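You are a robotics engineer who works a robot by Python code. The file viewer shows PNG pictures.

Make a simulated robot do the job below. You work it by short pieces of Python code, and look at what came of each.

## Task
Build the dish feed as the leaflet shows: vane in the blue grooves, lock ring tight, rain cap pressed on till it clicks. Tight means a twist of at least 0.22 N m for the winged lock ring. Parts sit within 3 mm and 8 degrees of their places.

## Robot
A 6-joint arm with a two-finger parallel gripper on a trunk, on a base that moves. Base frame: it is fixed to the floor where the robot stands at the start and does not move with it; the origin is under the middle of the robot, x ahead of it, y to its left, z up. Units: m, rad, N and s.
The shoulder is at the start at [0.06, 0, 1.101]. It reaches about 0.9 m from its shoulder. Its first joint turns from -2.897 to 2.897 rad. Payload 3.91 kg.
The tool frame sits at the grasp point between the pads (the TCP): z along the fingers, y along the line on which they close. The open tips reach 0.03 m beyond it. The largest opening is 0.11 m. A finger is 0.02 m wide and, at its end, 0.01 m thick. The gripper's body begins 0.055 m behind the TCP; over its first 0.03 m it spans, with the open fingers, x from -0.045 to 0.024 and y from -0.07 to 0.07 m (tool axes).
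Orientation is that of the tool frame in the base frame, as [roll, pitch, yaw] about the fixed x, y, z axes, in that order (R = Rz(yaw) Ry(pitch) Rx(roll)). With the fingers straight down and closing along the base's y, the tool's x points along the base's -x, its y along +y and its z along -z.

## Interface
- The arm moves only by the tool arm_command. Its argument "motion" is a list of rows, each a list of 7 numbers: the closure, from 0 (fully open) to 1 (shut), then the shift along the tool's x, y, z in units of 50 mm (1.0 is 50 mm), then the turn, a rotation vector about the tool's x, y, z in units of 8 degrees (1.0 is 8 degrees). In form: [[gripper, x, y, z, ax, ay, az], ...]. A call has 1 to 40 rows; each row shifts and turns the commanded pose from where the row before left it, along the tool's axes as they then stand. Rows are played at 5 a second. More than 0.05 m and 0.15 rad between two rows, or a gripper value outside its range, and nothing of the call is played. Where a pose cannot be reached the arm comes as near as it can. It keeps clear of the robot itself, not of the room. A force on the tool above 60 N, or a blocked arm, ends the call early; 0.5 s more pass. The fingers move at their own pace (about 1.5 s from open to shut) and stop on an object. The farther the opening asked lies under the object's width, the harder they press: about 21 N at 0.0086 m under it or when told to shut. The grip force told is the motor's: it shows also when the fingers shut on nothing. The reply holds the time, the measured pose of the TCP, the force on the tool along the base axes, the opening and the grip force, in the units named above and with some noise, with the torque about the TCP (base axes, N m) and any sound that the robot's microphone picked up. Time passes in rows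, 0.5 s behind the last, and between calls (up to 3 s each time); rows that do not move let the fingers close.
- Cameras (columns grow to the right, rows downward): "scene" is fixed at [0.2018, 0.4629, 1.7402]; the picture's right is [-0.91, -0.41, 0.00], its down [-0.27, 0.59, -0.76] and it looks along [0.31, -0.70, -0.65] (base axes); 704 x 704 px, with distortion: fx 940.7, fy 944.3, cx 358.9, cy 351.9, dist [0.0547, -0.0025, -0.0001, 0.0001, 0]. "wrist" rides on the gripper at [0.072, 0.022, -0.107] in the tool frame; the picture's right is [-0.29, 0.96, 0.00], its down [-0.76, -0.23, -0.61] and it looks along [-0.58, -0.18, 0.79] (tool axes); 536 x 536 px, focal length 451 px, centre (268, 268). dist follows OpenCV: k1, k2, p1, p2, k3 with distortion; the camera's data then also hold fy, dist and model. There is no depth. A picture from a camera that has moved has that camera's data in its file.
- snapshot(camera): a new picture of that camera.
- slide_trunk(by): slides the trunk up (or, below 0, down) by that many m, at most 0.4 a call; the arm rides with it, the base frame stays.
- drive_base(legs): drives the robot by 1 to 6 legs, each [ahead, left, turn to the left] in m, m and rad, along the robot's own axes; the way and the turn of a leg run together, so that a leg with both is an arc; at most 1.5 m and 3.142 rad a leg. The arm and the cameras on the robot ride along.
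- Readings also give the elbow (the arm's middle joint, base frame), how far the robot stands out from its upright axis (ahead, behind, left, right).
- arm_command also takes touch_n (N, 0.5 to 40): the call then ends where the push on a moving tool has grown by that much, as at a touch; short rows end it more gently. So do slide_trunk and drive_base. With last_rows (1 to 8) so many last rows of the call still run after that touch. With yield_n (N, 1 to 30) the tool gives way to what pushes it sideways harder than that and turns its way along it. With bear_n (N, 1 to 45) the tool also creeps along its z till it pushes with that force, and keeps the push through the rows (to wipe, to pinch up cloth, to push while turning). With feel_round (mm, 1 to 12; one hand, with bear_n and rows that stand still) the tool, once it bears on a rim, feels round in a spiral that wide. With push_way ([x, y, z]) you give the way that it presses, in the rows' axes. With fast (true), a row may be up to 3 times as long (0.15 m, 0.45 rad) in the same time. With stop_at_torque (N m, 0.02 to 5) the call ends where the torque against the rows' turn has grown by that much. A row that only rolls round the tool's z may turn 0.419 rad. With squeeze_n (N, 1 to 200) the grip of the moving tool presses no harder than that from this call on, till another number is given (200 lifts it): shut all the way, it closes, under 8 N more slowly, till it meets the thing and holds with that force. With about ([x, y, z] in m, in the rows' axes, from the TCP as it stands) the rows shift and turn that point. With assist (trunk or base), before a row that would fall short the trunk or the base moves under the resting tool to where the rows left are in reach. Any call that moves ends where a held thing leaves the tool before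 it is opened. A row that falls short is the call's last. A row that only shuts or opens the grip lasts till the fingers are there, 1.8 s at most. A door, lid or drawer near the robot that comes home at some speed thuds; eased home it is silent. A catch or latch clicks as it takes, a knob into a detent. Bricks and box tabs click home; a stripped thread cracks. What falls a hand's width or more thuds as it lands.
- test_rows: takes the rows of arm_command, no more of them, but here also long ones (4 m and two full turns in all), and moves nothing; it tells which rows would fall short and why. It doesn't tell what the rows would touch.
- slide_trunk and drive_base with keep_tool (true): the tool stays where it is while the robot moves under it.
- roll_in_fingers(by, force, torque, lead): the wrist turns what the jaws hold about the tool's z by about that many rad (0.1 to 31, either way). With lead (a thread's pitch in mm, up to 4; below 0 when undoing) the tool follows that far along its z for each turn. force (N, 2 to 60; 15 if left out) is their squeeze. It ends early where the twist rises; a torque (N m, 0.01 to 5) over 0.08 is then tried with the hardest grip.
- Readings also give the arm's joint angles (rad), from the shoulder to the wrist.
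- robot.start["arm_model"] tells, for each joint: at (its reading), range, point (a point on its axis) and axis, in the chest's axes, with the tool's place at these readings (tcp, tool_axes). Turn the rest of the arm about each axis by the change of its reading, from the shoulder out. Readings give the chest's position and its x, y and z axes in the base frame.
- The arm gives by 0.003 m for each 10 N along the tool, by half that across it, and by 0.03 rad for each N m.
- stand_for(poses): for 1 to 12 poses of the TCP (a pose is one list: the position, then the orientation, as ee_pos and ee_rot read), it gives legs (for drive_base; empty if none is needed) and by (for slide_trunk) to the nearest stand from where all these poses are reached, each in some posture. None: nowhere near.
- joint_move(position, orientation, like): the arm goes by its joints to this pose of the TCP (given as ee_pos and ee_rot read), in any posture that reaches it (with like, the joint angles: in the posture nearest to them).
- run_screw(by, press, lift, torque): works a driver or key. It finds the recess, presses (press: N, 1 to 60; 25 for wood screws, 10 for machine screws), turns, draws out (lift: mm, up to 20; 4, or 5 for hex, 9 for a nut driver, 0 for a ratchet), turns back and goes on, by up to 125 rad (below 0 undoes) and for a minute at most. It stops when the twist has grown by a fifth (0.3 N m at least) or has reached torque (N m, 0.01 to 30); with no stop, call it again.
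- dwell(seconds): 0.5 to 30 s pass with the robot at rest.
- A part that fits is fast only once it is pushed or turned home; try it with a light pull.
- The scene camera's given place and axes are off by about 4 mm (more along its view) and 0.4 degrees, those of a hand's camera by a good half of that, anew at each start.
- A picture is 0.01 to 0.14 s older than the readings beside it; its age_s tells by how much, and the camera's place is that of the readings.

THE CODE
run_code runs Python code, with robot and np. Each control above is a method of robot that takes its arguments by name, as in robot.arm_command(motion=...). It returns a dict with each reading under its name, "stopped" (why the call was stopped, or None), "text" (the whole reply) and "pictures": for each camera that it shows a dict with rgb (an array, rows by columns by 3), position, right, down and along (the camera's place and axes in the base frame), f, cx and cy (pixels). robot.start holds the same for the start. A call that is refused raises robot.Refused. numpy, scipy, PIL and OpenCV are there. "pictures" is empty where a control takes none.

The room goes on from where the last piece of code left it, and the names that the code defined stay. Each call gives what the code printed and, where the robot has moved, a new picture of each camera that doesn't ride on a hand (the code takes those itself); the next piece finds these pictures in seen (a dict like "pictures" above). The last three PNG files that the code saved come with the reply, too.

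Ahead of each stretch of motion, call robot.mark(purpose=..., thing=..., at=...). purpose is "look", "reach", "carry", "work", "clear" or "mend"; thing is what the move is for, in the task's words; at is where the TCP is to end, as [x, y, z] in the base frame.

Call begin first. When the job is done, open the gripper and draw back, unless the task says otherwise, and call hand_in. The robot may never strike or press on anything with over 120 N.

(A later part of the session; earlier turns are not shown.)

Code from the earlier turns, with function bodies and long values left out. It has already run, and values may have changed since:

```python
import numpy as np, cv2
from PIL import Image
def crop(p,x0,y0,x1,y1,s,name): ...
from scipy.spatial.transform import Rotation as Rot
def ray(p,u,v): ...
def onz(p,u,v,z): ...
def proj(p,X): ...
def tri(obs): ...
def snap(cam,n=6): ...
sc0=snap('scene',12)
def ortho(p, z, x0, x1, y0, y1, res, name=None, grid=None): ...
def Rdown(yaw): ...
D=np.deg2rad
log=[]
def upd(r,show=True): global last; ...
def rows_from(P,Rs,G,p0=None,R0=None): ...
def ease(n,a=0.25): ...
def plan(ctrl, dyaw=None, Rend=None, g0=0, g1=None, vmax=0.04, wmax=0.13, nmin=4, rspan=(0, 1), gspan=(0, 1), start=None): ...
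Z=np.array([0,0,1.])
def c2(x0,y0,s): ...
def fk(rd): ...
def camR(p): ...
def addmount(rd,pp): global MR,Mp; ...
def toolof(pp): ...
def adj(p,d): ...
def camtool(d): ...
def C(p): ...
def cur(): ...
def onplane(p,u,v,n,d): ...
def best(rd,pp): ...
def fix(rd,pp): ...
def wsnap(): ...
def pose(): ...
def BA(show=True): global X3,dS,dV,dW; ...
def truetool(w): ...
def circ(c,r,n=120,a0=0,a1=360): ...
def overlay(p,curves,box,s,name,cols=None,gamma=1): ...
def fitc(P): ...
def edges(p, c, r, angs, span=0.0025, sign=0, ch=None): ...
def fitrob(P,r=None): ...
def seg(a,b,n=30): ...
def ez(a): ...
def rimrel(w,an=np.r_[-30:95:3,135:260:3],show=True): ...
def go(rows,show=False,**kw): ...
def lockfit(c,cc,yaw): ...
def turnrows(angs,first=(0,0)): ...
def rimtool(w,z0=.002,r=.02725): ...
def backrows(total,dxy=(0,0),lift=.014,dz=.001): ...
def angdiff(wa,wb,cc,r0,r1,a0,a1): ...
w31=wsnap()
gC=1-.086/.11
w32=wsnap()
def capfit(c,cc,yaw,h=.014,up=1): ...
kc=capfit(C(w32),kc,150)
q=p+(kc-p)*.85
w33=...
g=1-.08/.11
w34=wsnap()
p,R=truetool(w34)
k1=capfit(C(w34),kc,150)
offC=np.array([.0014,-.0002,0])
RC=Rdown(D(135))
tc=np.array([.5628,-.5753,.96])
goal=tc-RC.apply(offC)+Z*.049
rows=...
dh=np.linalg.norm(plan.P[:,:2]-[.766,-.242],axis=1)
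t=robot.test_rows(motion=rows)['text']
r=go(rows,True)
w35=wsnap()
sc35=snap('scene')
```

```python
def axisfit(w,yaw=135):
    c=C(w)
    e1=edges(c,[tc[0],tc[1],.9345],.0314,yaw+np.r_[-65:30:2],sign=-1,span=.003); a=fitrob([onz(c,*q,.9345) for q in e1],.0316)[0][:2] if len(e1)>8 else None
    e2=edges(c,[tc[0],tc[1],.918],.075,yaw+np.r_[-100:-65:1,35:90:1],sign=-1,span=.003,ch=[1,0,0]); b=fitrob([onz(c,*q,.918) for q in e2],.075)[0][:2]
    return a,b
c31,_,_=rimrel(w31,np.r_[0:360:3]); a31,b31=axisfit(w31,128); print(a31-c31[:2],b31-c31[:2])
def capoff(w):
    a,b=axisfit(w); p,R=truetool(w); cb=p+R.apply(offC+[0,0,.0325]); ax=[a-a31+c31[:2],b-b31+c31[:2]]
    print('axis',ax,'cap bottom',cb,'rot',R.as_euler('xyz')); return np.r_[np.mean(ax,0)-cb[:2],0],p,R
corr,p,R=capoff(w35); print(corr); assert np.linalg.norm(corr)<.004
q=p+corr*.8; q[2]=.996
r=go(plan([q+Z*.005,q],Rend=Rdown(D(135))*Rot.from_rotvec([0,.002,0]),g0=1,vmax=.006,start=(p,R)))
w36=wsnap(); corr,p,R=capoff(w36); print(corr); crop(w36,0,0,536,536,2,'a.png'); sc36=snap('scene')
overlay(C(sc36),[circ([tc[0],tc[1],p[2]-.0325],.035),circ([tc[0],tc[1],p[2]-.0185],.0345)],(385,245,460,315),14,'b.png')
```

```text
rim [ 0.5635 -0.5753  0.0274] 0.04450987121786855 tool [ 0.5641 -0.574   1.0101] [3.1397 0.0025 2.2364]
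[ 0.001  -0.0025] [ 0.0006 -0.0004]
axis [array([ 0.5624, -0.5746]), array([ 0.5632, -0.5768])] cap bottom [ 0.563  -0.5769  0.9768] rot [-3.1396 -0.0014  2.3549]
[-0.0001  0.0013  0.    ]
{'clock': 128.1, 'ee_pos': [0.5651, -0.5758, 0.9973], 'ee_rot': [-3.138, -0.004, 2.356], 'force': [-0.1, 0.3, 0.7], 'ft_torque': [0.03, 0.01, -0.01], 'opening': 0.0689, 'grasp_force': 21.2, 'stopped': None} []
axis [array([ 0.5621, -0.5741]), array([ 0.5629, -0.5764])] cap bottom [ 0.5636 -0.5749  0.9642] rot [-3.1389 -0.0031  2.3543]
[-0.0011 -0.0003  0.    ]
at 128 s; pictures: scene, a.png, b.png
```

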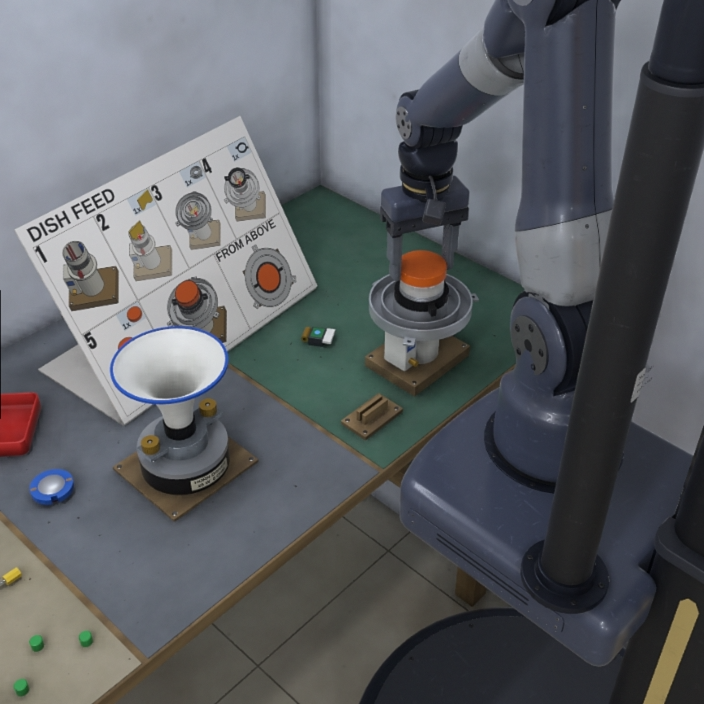

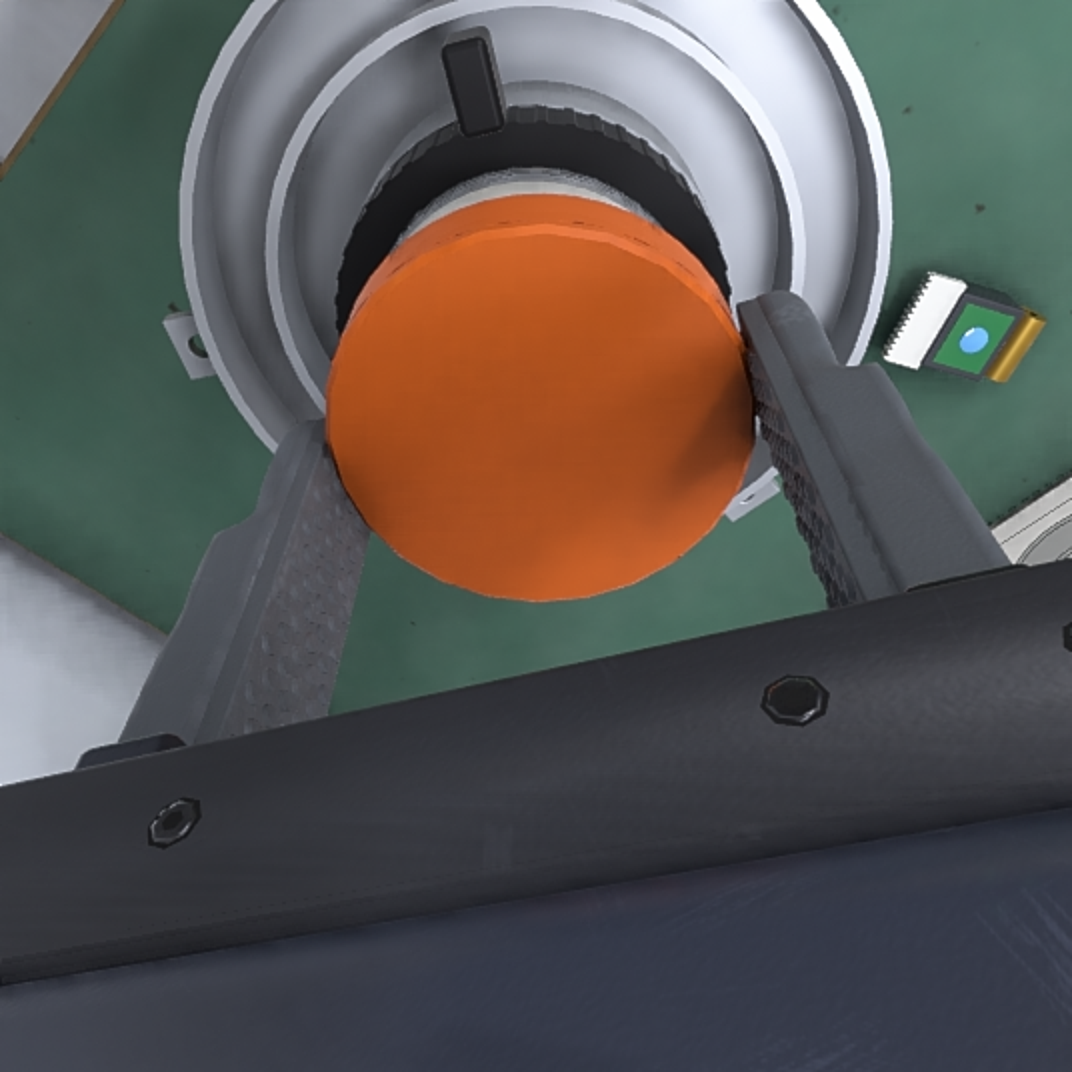

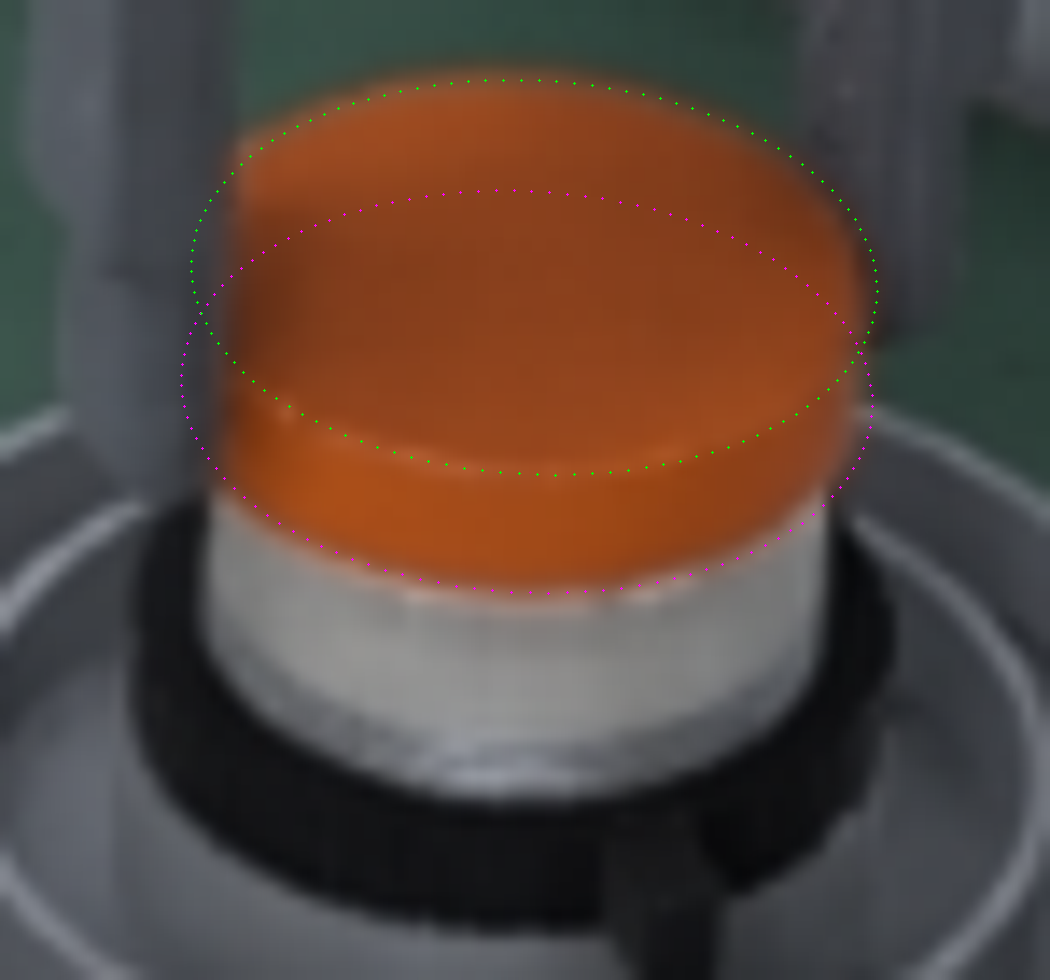

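```python
q=p+[-.0008,-.0006,0]
ds=np.r_[.001,np.arange(.003,.0211,.002)]
P=[q-Z*d for d in ds]
r=go(rows_from(P,[R]*len(P),[1]*len(P),p,R),True,touch_n=6)
w37=wsnap(); corr,p,R=capoff(w37); print(corr,p); crop(w37,0,0,536,536,2,'a.png'); sc37=snap('scene')
overlay(C(sc37),[circ([tc[0],tc[1],p[2]-.0325],.035),circ([tc[0],tc[1],p[2]-.0185],.0345)],(385,245,460,315),14,'b.png')
```

```text
clock: 130.7
ee_pos: [0.5649, -0.5762, 0.983]
ee_rot: [-3.138, -0.004, 2.356]
force: [-1.3, -0.8, 2.7]
ft_torque: [0.03, 0.06, 0.01]
opening: 0.0689
grasp_force: 21.3
joint angles: [0.356, 0.41, 0.0, 1.948, -0.002, 0.785, 0.087]
elbow: [0.4014, -0.4373, 1.4456]
joints allow a turn about the tool's z of: [2.793, -2.967]
trunk travel left (down, up): [-0.542, 0.048]
robot x, y, heading: [0.2556, -0.342, -0.348]
stands out: [0.429, 0.296, 0.296, 0.296]
chest position: [0.2526, -0.342, 1.1012]
chest axes: [[0.9412, -0.3379, -0.0003], [0.3379, 0.9412, -0.0001], [0.0003, 0.0, 1.0]]
stopped in row 11: the force on the tool changed by as much as was asked; the commanded pose now lies on the row's line, as far along as the tool got
axis [array([ 0.5623, -0.5742]), array([ 0.5631, -0.5765])] cap bottom [ 0.5631 -0.5758  0.9499] rot [-3.1389 -0.0029  2.355 ]
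[-0.0004  0.0004  0.    ] [ 0.5644 -0.5766  0.9824]
at 131 s; pictures: scene, a.png, b.png
```

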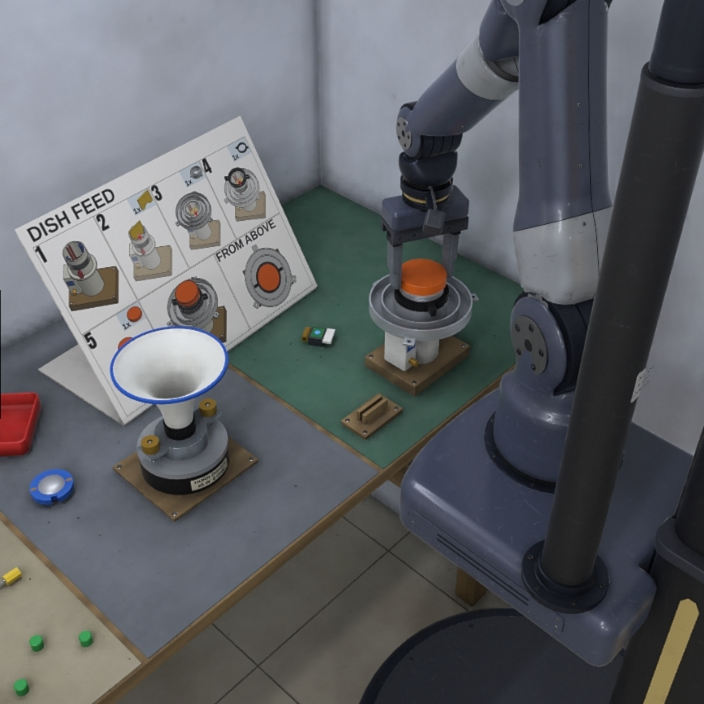

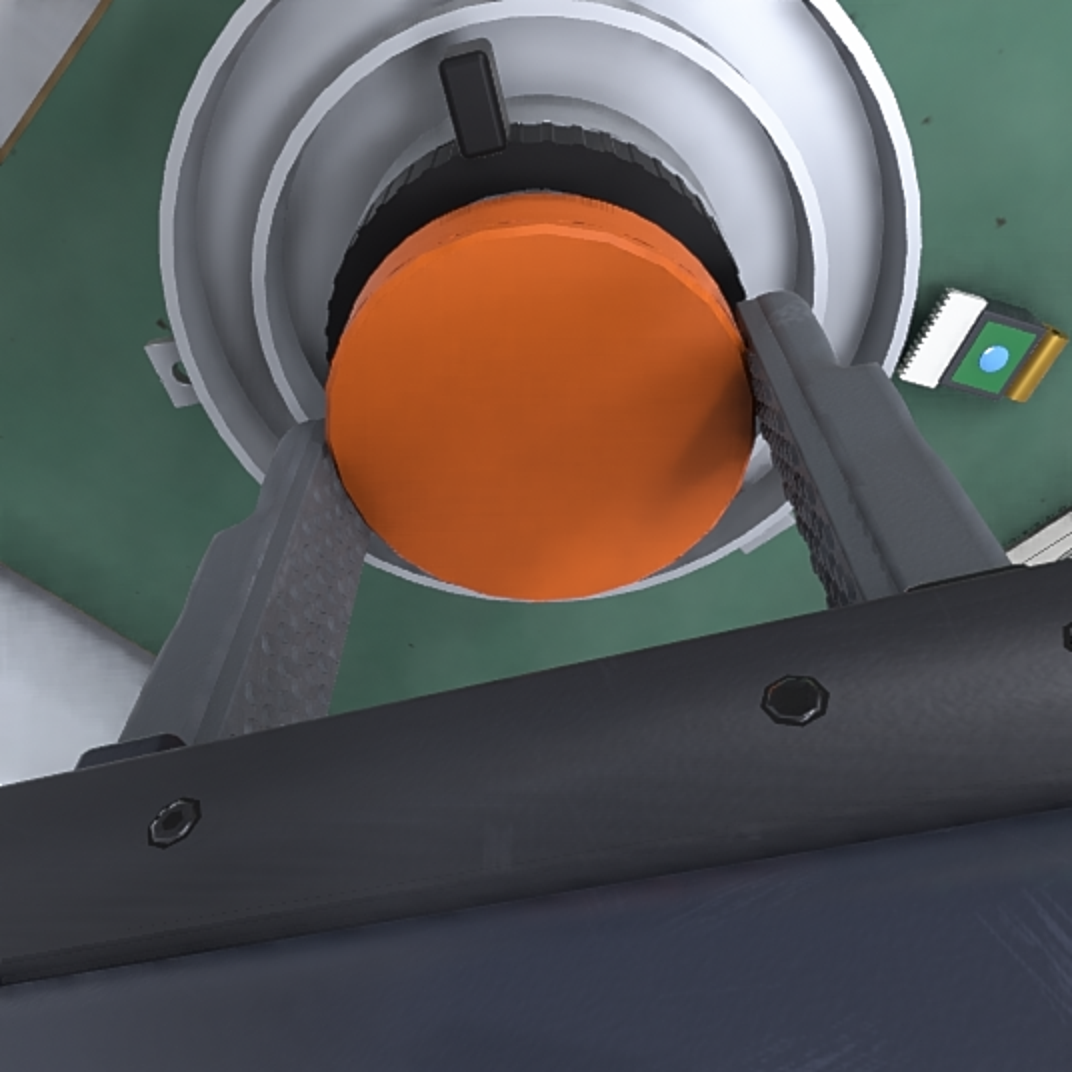

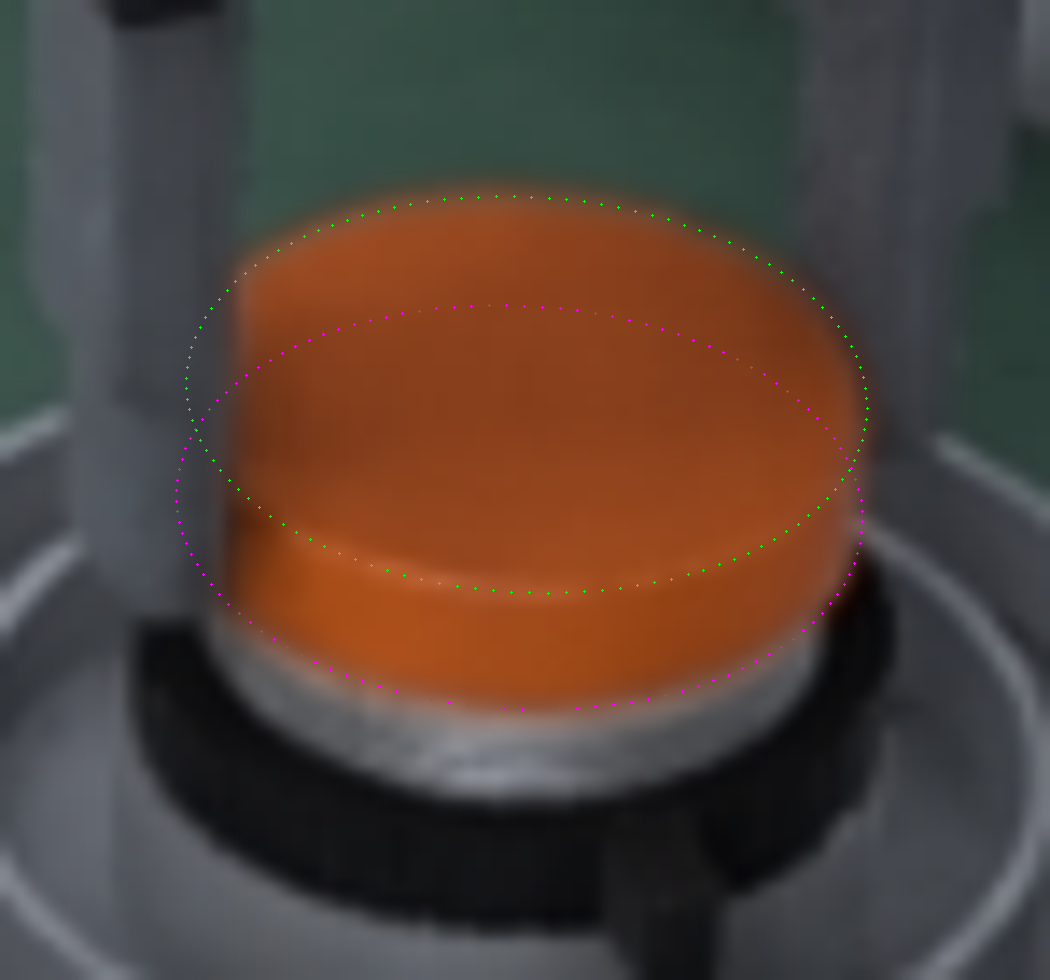

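```python
robot.mark(purpose='work',thing='rain cap',at=[float(p[0]),float(p[1]),.980])
r=go([[1,0,0,.001/.05,0,0,0]]*8,True,touch_n=22)
w38=wsnap(); p,R=truetool(w38); print(p); crop(w38,0,0,536,536,2,'a.png'); sc38=snap('scene')
overlay(C(sc38),[circ([tc[0],tc[1],.9499],.035),circ([tc[0],tc[1],.9639],.0345)],(385,245,460,315),14,'b.png')
```

```text
clock: 132.5
ee_pos: [0.5642, -0.5752, 0.9804]
ee_rot: [-3.14, -0.002, 2.356]
force: [-2.7, 1.1, 14.8]
ft_torque: [0.09, 0.08, -0.02]
opening: 0.0689
grasp_force: 20.7
joint angles: [0.358, 0.414, 0.0, 1.95, 0.0, 0.78, 0.086]
elbow: [0.401, -0.4376, 1.4451]
joints allow a turn about the tool's z of: [2.793, -2.967]
trunk travel left (down, up): [-0.542, 0.048]
robot x, y, heading: [0.2556, -0.342, -0.348]
stands out: [0.428, 0.296, 0.296, 0.296]
chest position: [0.2529, -0.3403, 1.1011]
chest axes: [[0.9411, -0.338, 0.0003], [0.338, 0.9411, -0.0003], [-0.0002, 0.0004, 1.0]]
heard: snap
[ 0.564  -0.5758  0.9807]
at 133 s; pictures: scene, a.png, b.png
```

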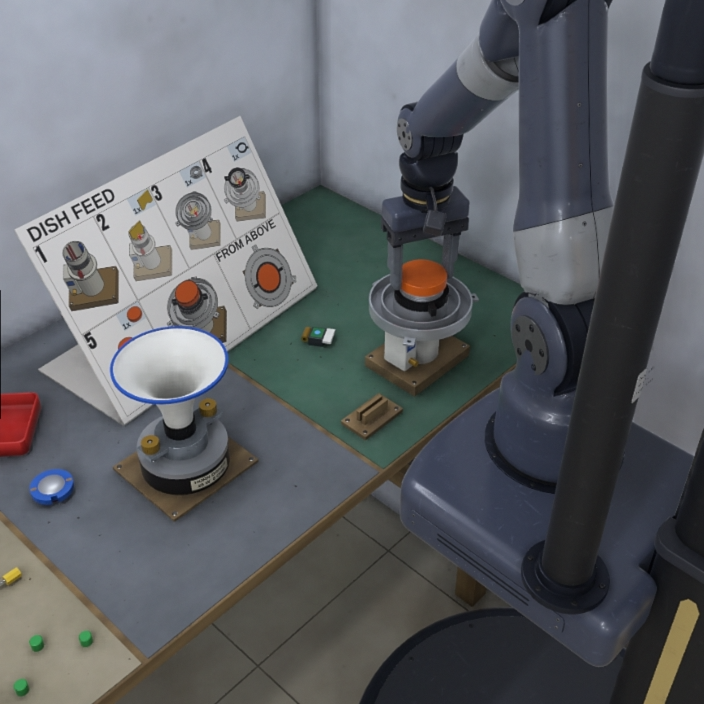

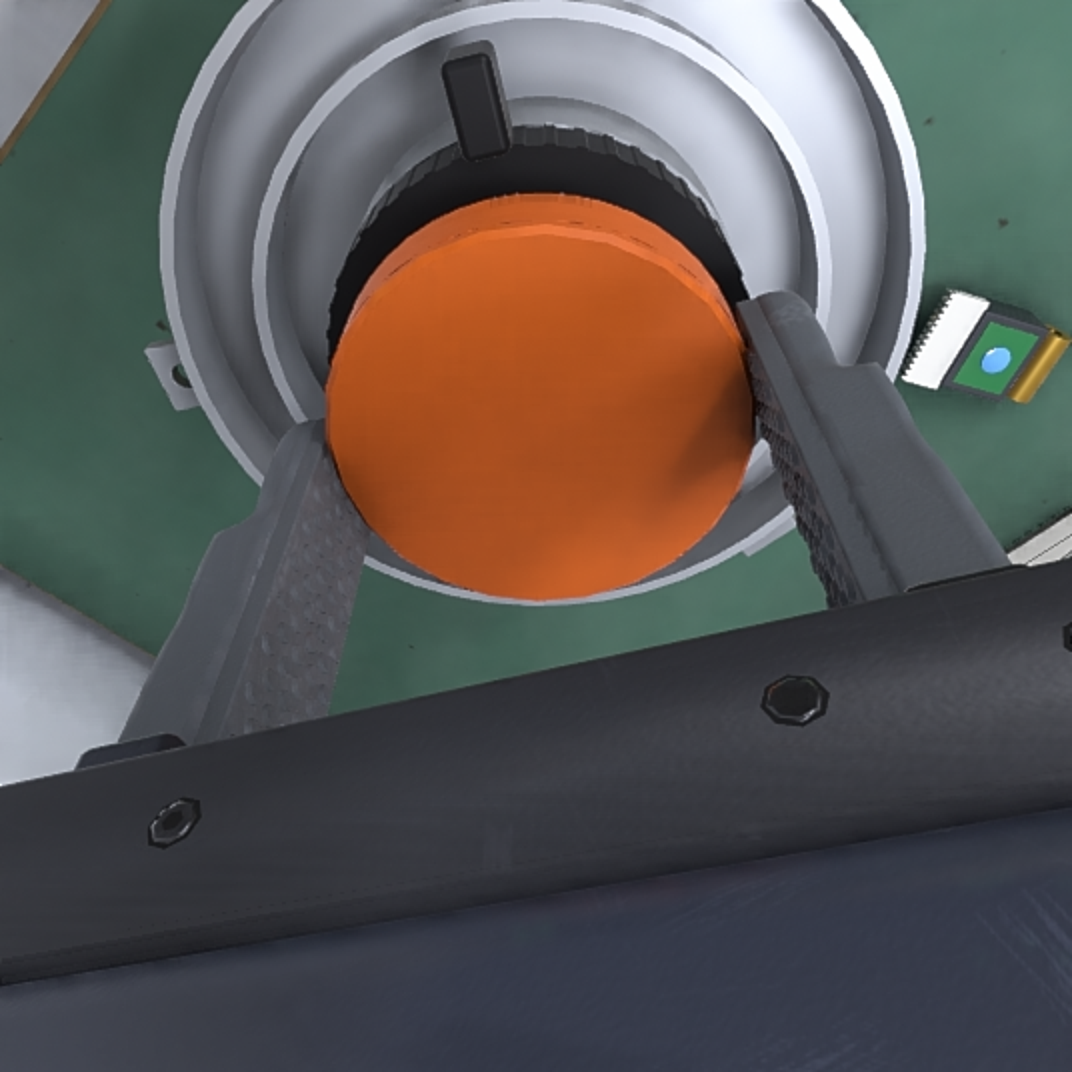

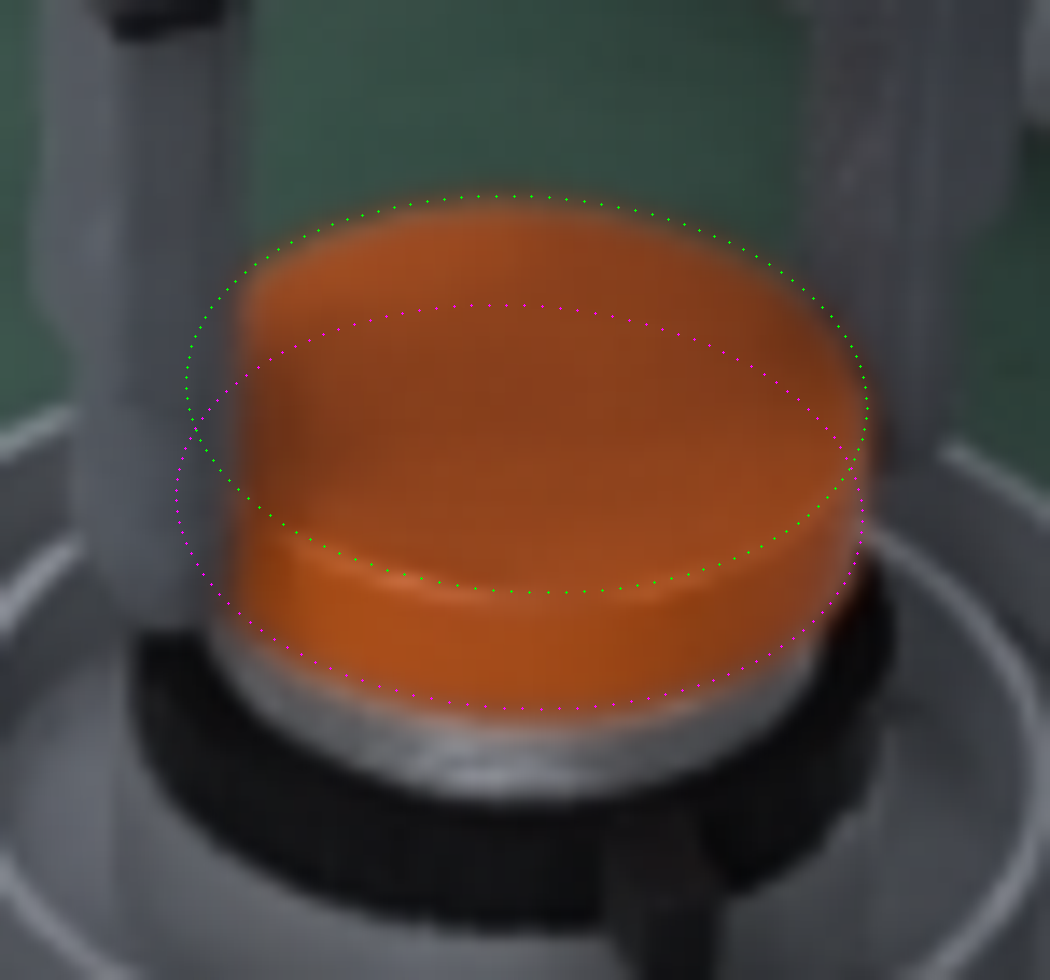

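```python
r=go([[1,0,0,-d/.05,0,0,0] for d in (.002,.003,.002,.0008,0,0,0)],True)
w39=wsnap(); print(truetool(w39)[0], np.abs(w39['rgb']-w38['rgb']).mean(),np.abs(w37['rgb']-w38['rgb']).mean())
```

```text
clock: 134.0
ee_pos: [0.5642, -0.5752, 0.9804]
ee_rot: [-3.138, -0.002, 2.356]
force: [-0.7, -3.0, -2.2]
mean force: [-0.72, -2.64, -2.5]
ft_torque: [0.02, -0.02, 0.01]
opening: 0.0689
grasp_force: 21.4
joint angles: [0.358, 0.41, 0.0, 1.953, -0.002, 0.778, 0.086]
elbow: [0.4007, -0.4358, 1.445]
joints allow a turn about the tool's z of: [2.793, -2.967]
trunk travel left (down, up): [-0.542, 0.048]
robot x, y, heading: [0.2556, -0.3421, -0.348]
stands out: [0.428, 0.296, 0.296, 0.296]
chest position: [0.2545, -0.3412, 1.1011]
chest axes: [[0.9412, -0.338, -0.0005], [0.338, 0.9412, 0.0001], [0.0004, -0.0003, 1.0]]
[ 0.5643 -0.576   0.9808] 3.4664869449394815 2.8292468104904582
at 134 s; pictures: scene
```

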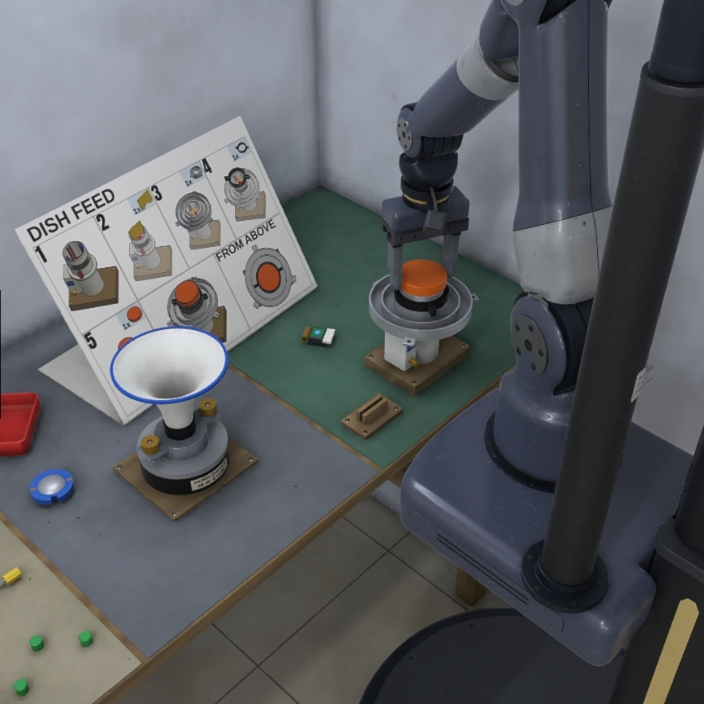

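```python
p,R=pose(); end=p+[-.015,.025,.14]
robot.mark(purpose='clear',thing='rain cap',at=[float(v) for v in end])
r=go([[.22,0,0,0,0,0,0]]+plan([p+Z*.09,end],g0=.22,g1=0,vmax=.03),True)
w40=wsnap(); crop(w40,0,0,536,536,2,'a.png'); sc40=snap('scene',10)
crop(sc40,350,235,500,400,7,'b.png')
Image.fromarray(np.hstack([sc0['rgb'],sc40['rgb']]).astype(np.uint8)).save('c.png')
print([l for rd in log for l in rd['text'].split('\n') if 'heard' in l])
```

```text
clock: 136.3
ee_pos: [0.545, -0.5513, 1.126]
ee_rot: [-3.14, 0.003, 2.355]
force: [0.2, 0.4, 0.8]
ft_torque: [0.03, 0.0, 0.0]
opening: 0.1098
grasp_force: 0.0
joint angles: [0.337, 0.065, 0.0, 1.834, 0.0, 1.239, 0.106]
elbow: [0.3041, -0.3603, 1.4668]
joints allow a turn about the tool's z of: [2.793, -2.967]
trunk travel left (down, up): [-0.542, 0.048]
robot x, y, heading: [0.2556, -0.342, -0.348]
stands out: [0.395, 0.296, 0.296, 0.296]
chest position: [0.2542, -0.3409, 1.1011]
chest axes: [[0.9412, -0.3379, -0.0002], [0.3379, 0.9412, -0.0003], [0.0002, 0.0002, 1.0]]
['heard: snap']
at 136 s; pictures: scene, a.png, b.png, c.png
```

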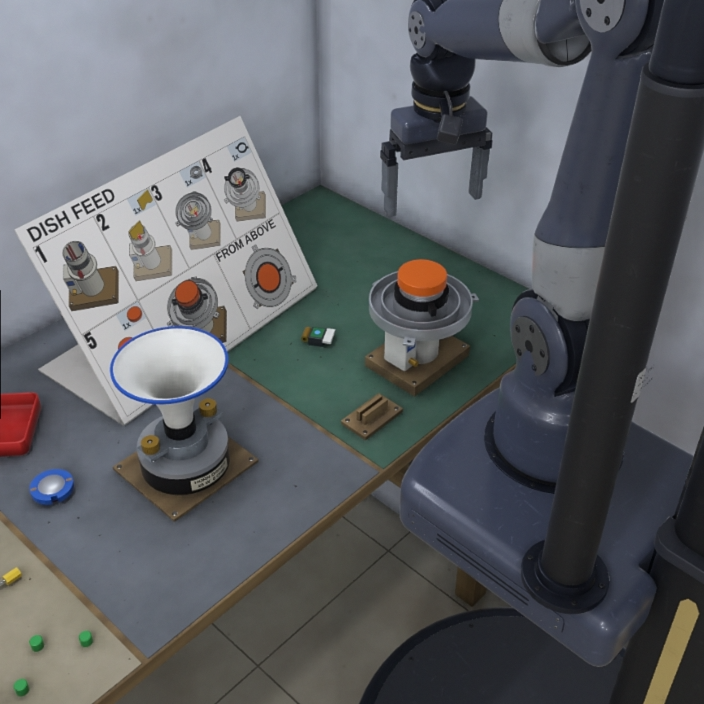

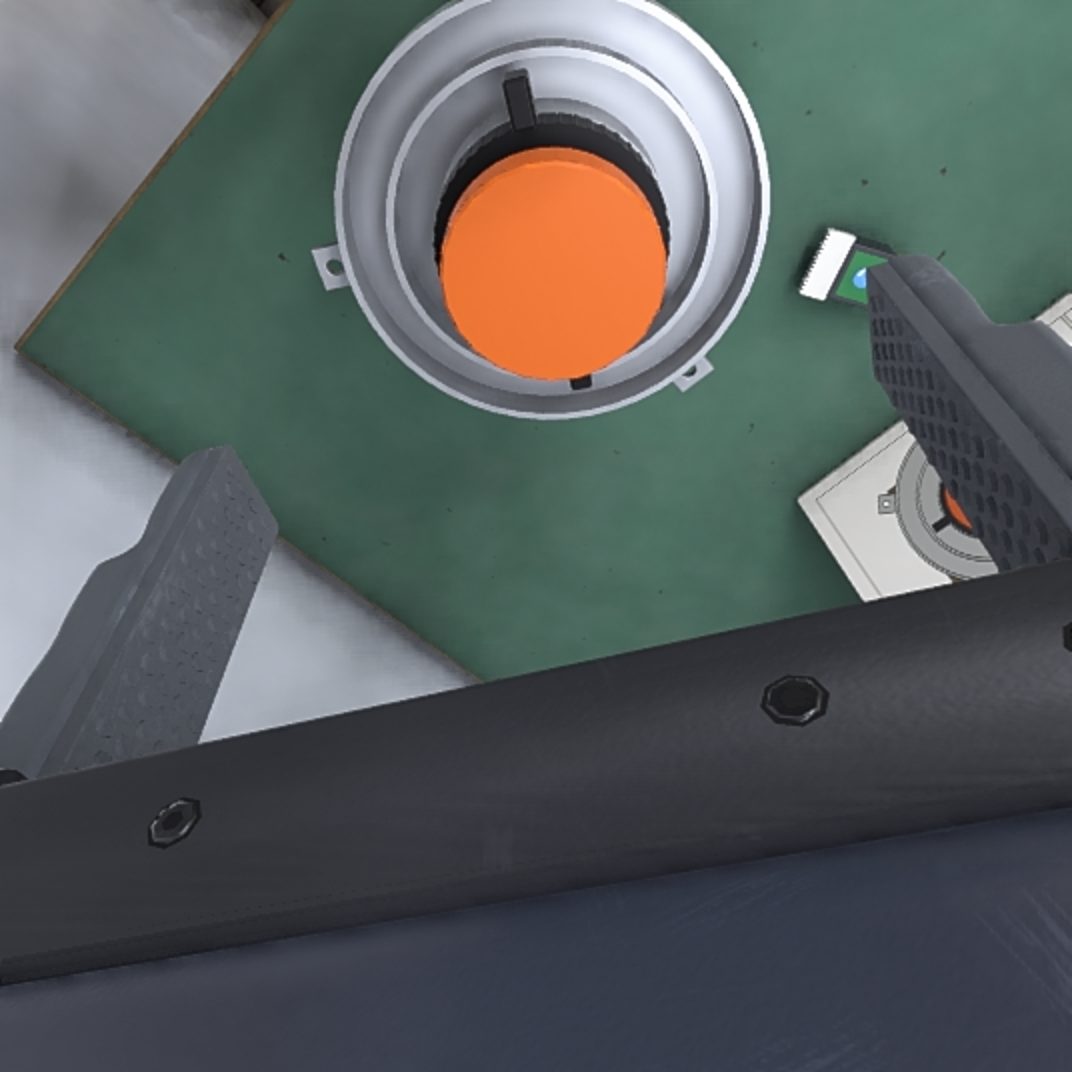

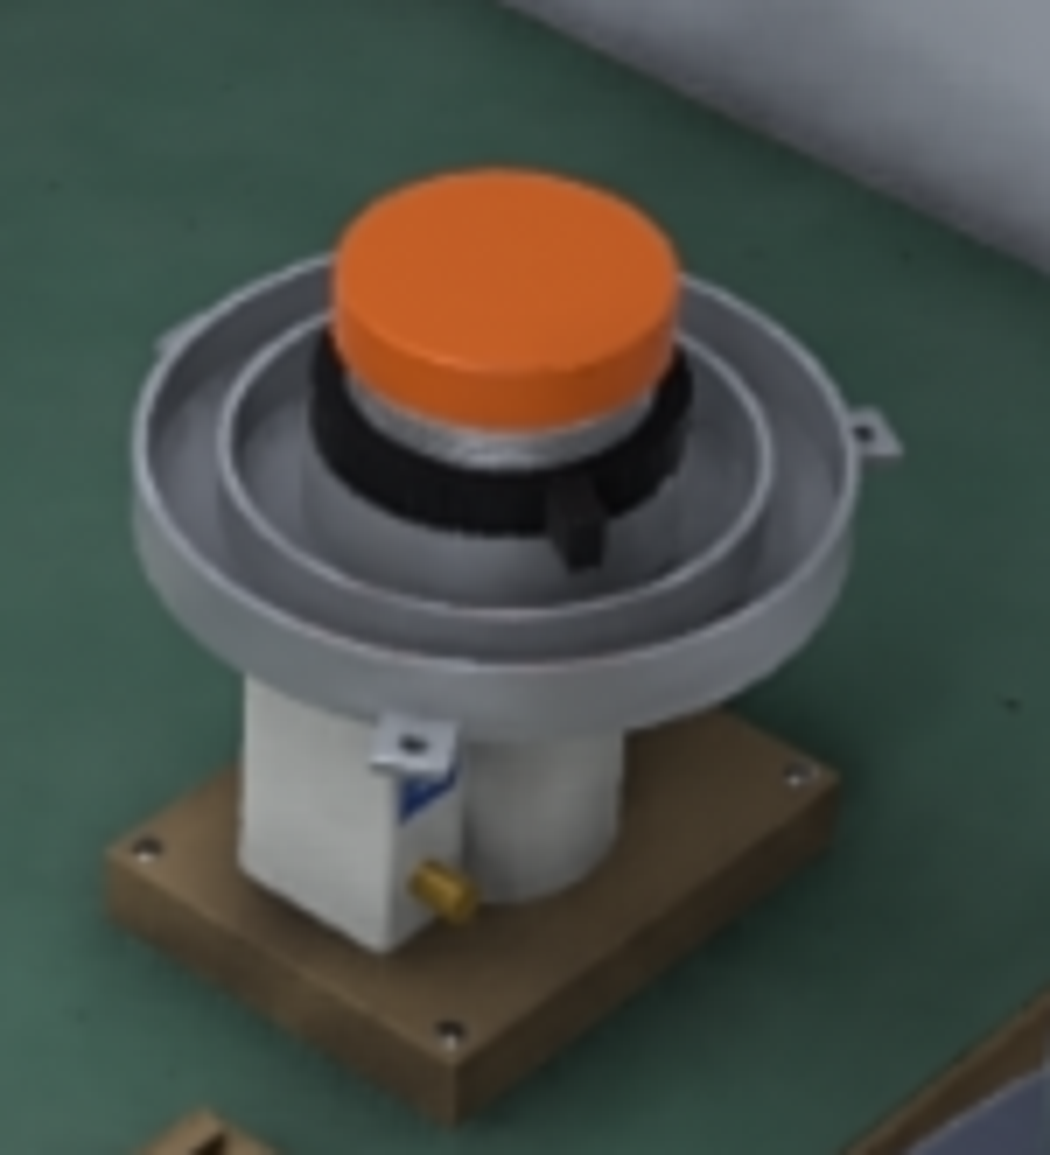

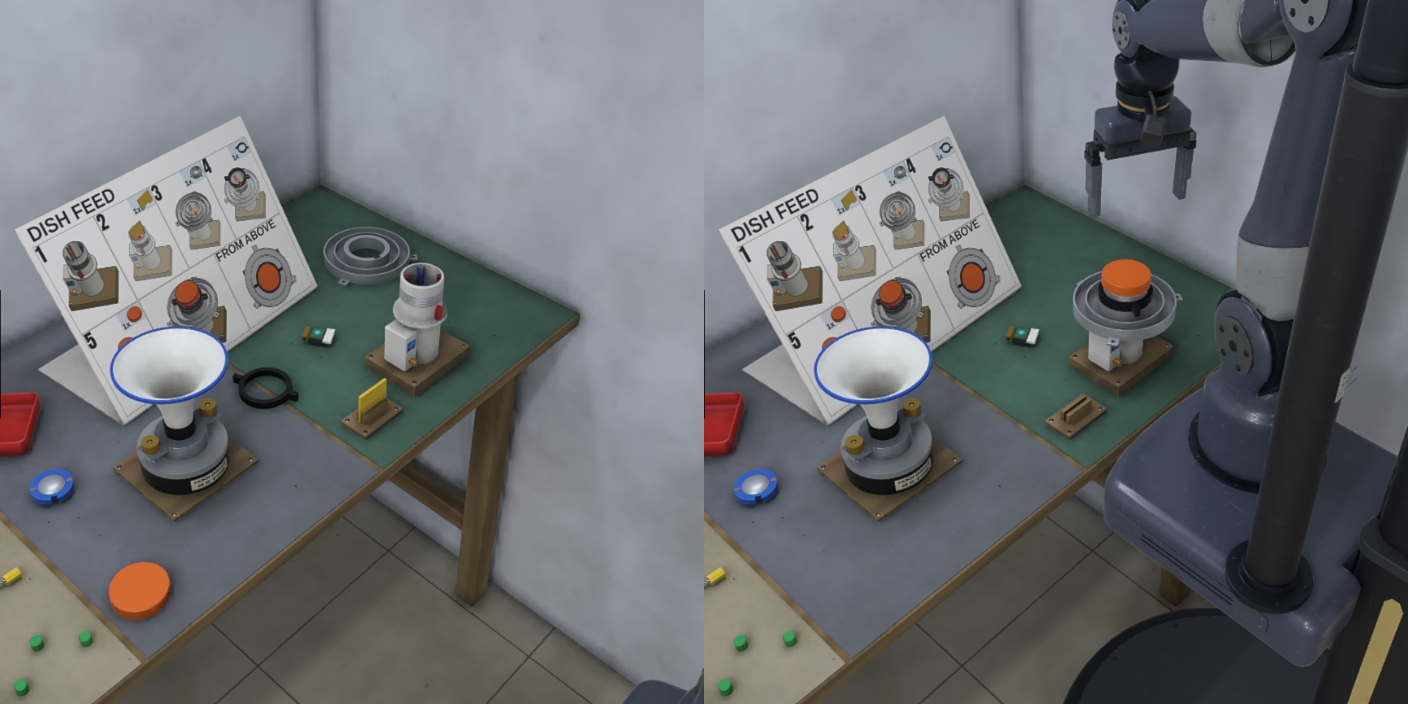

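Request:
hand_in()

```text
Handed in.
```

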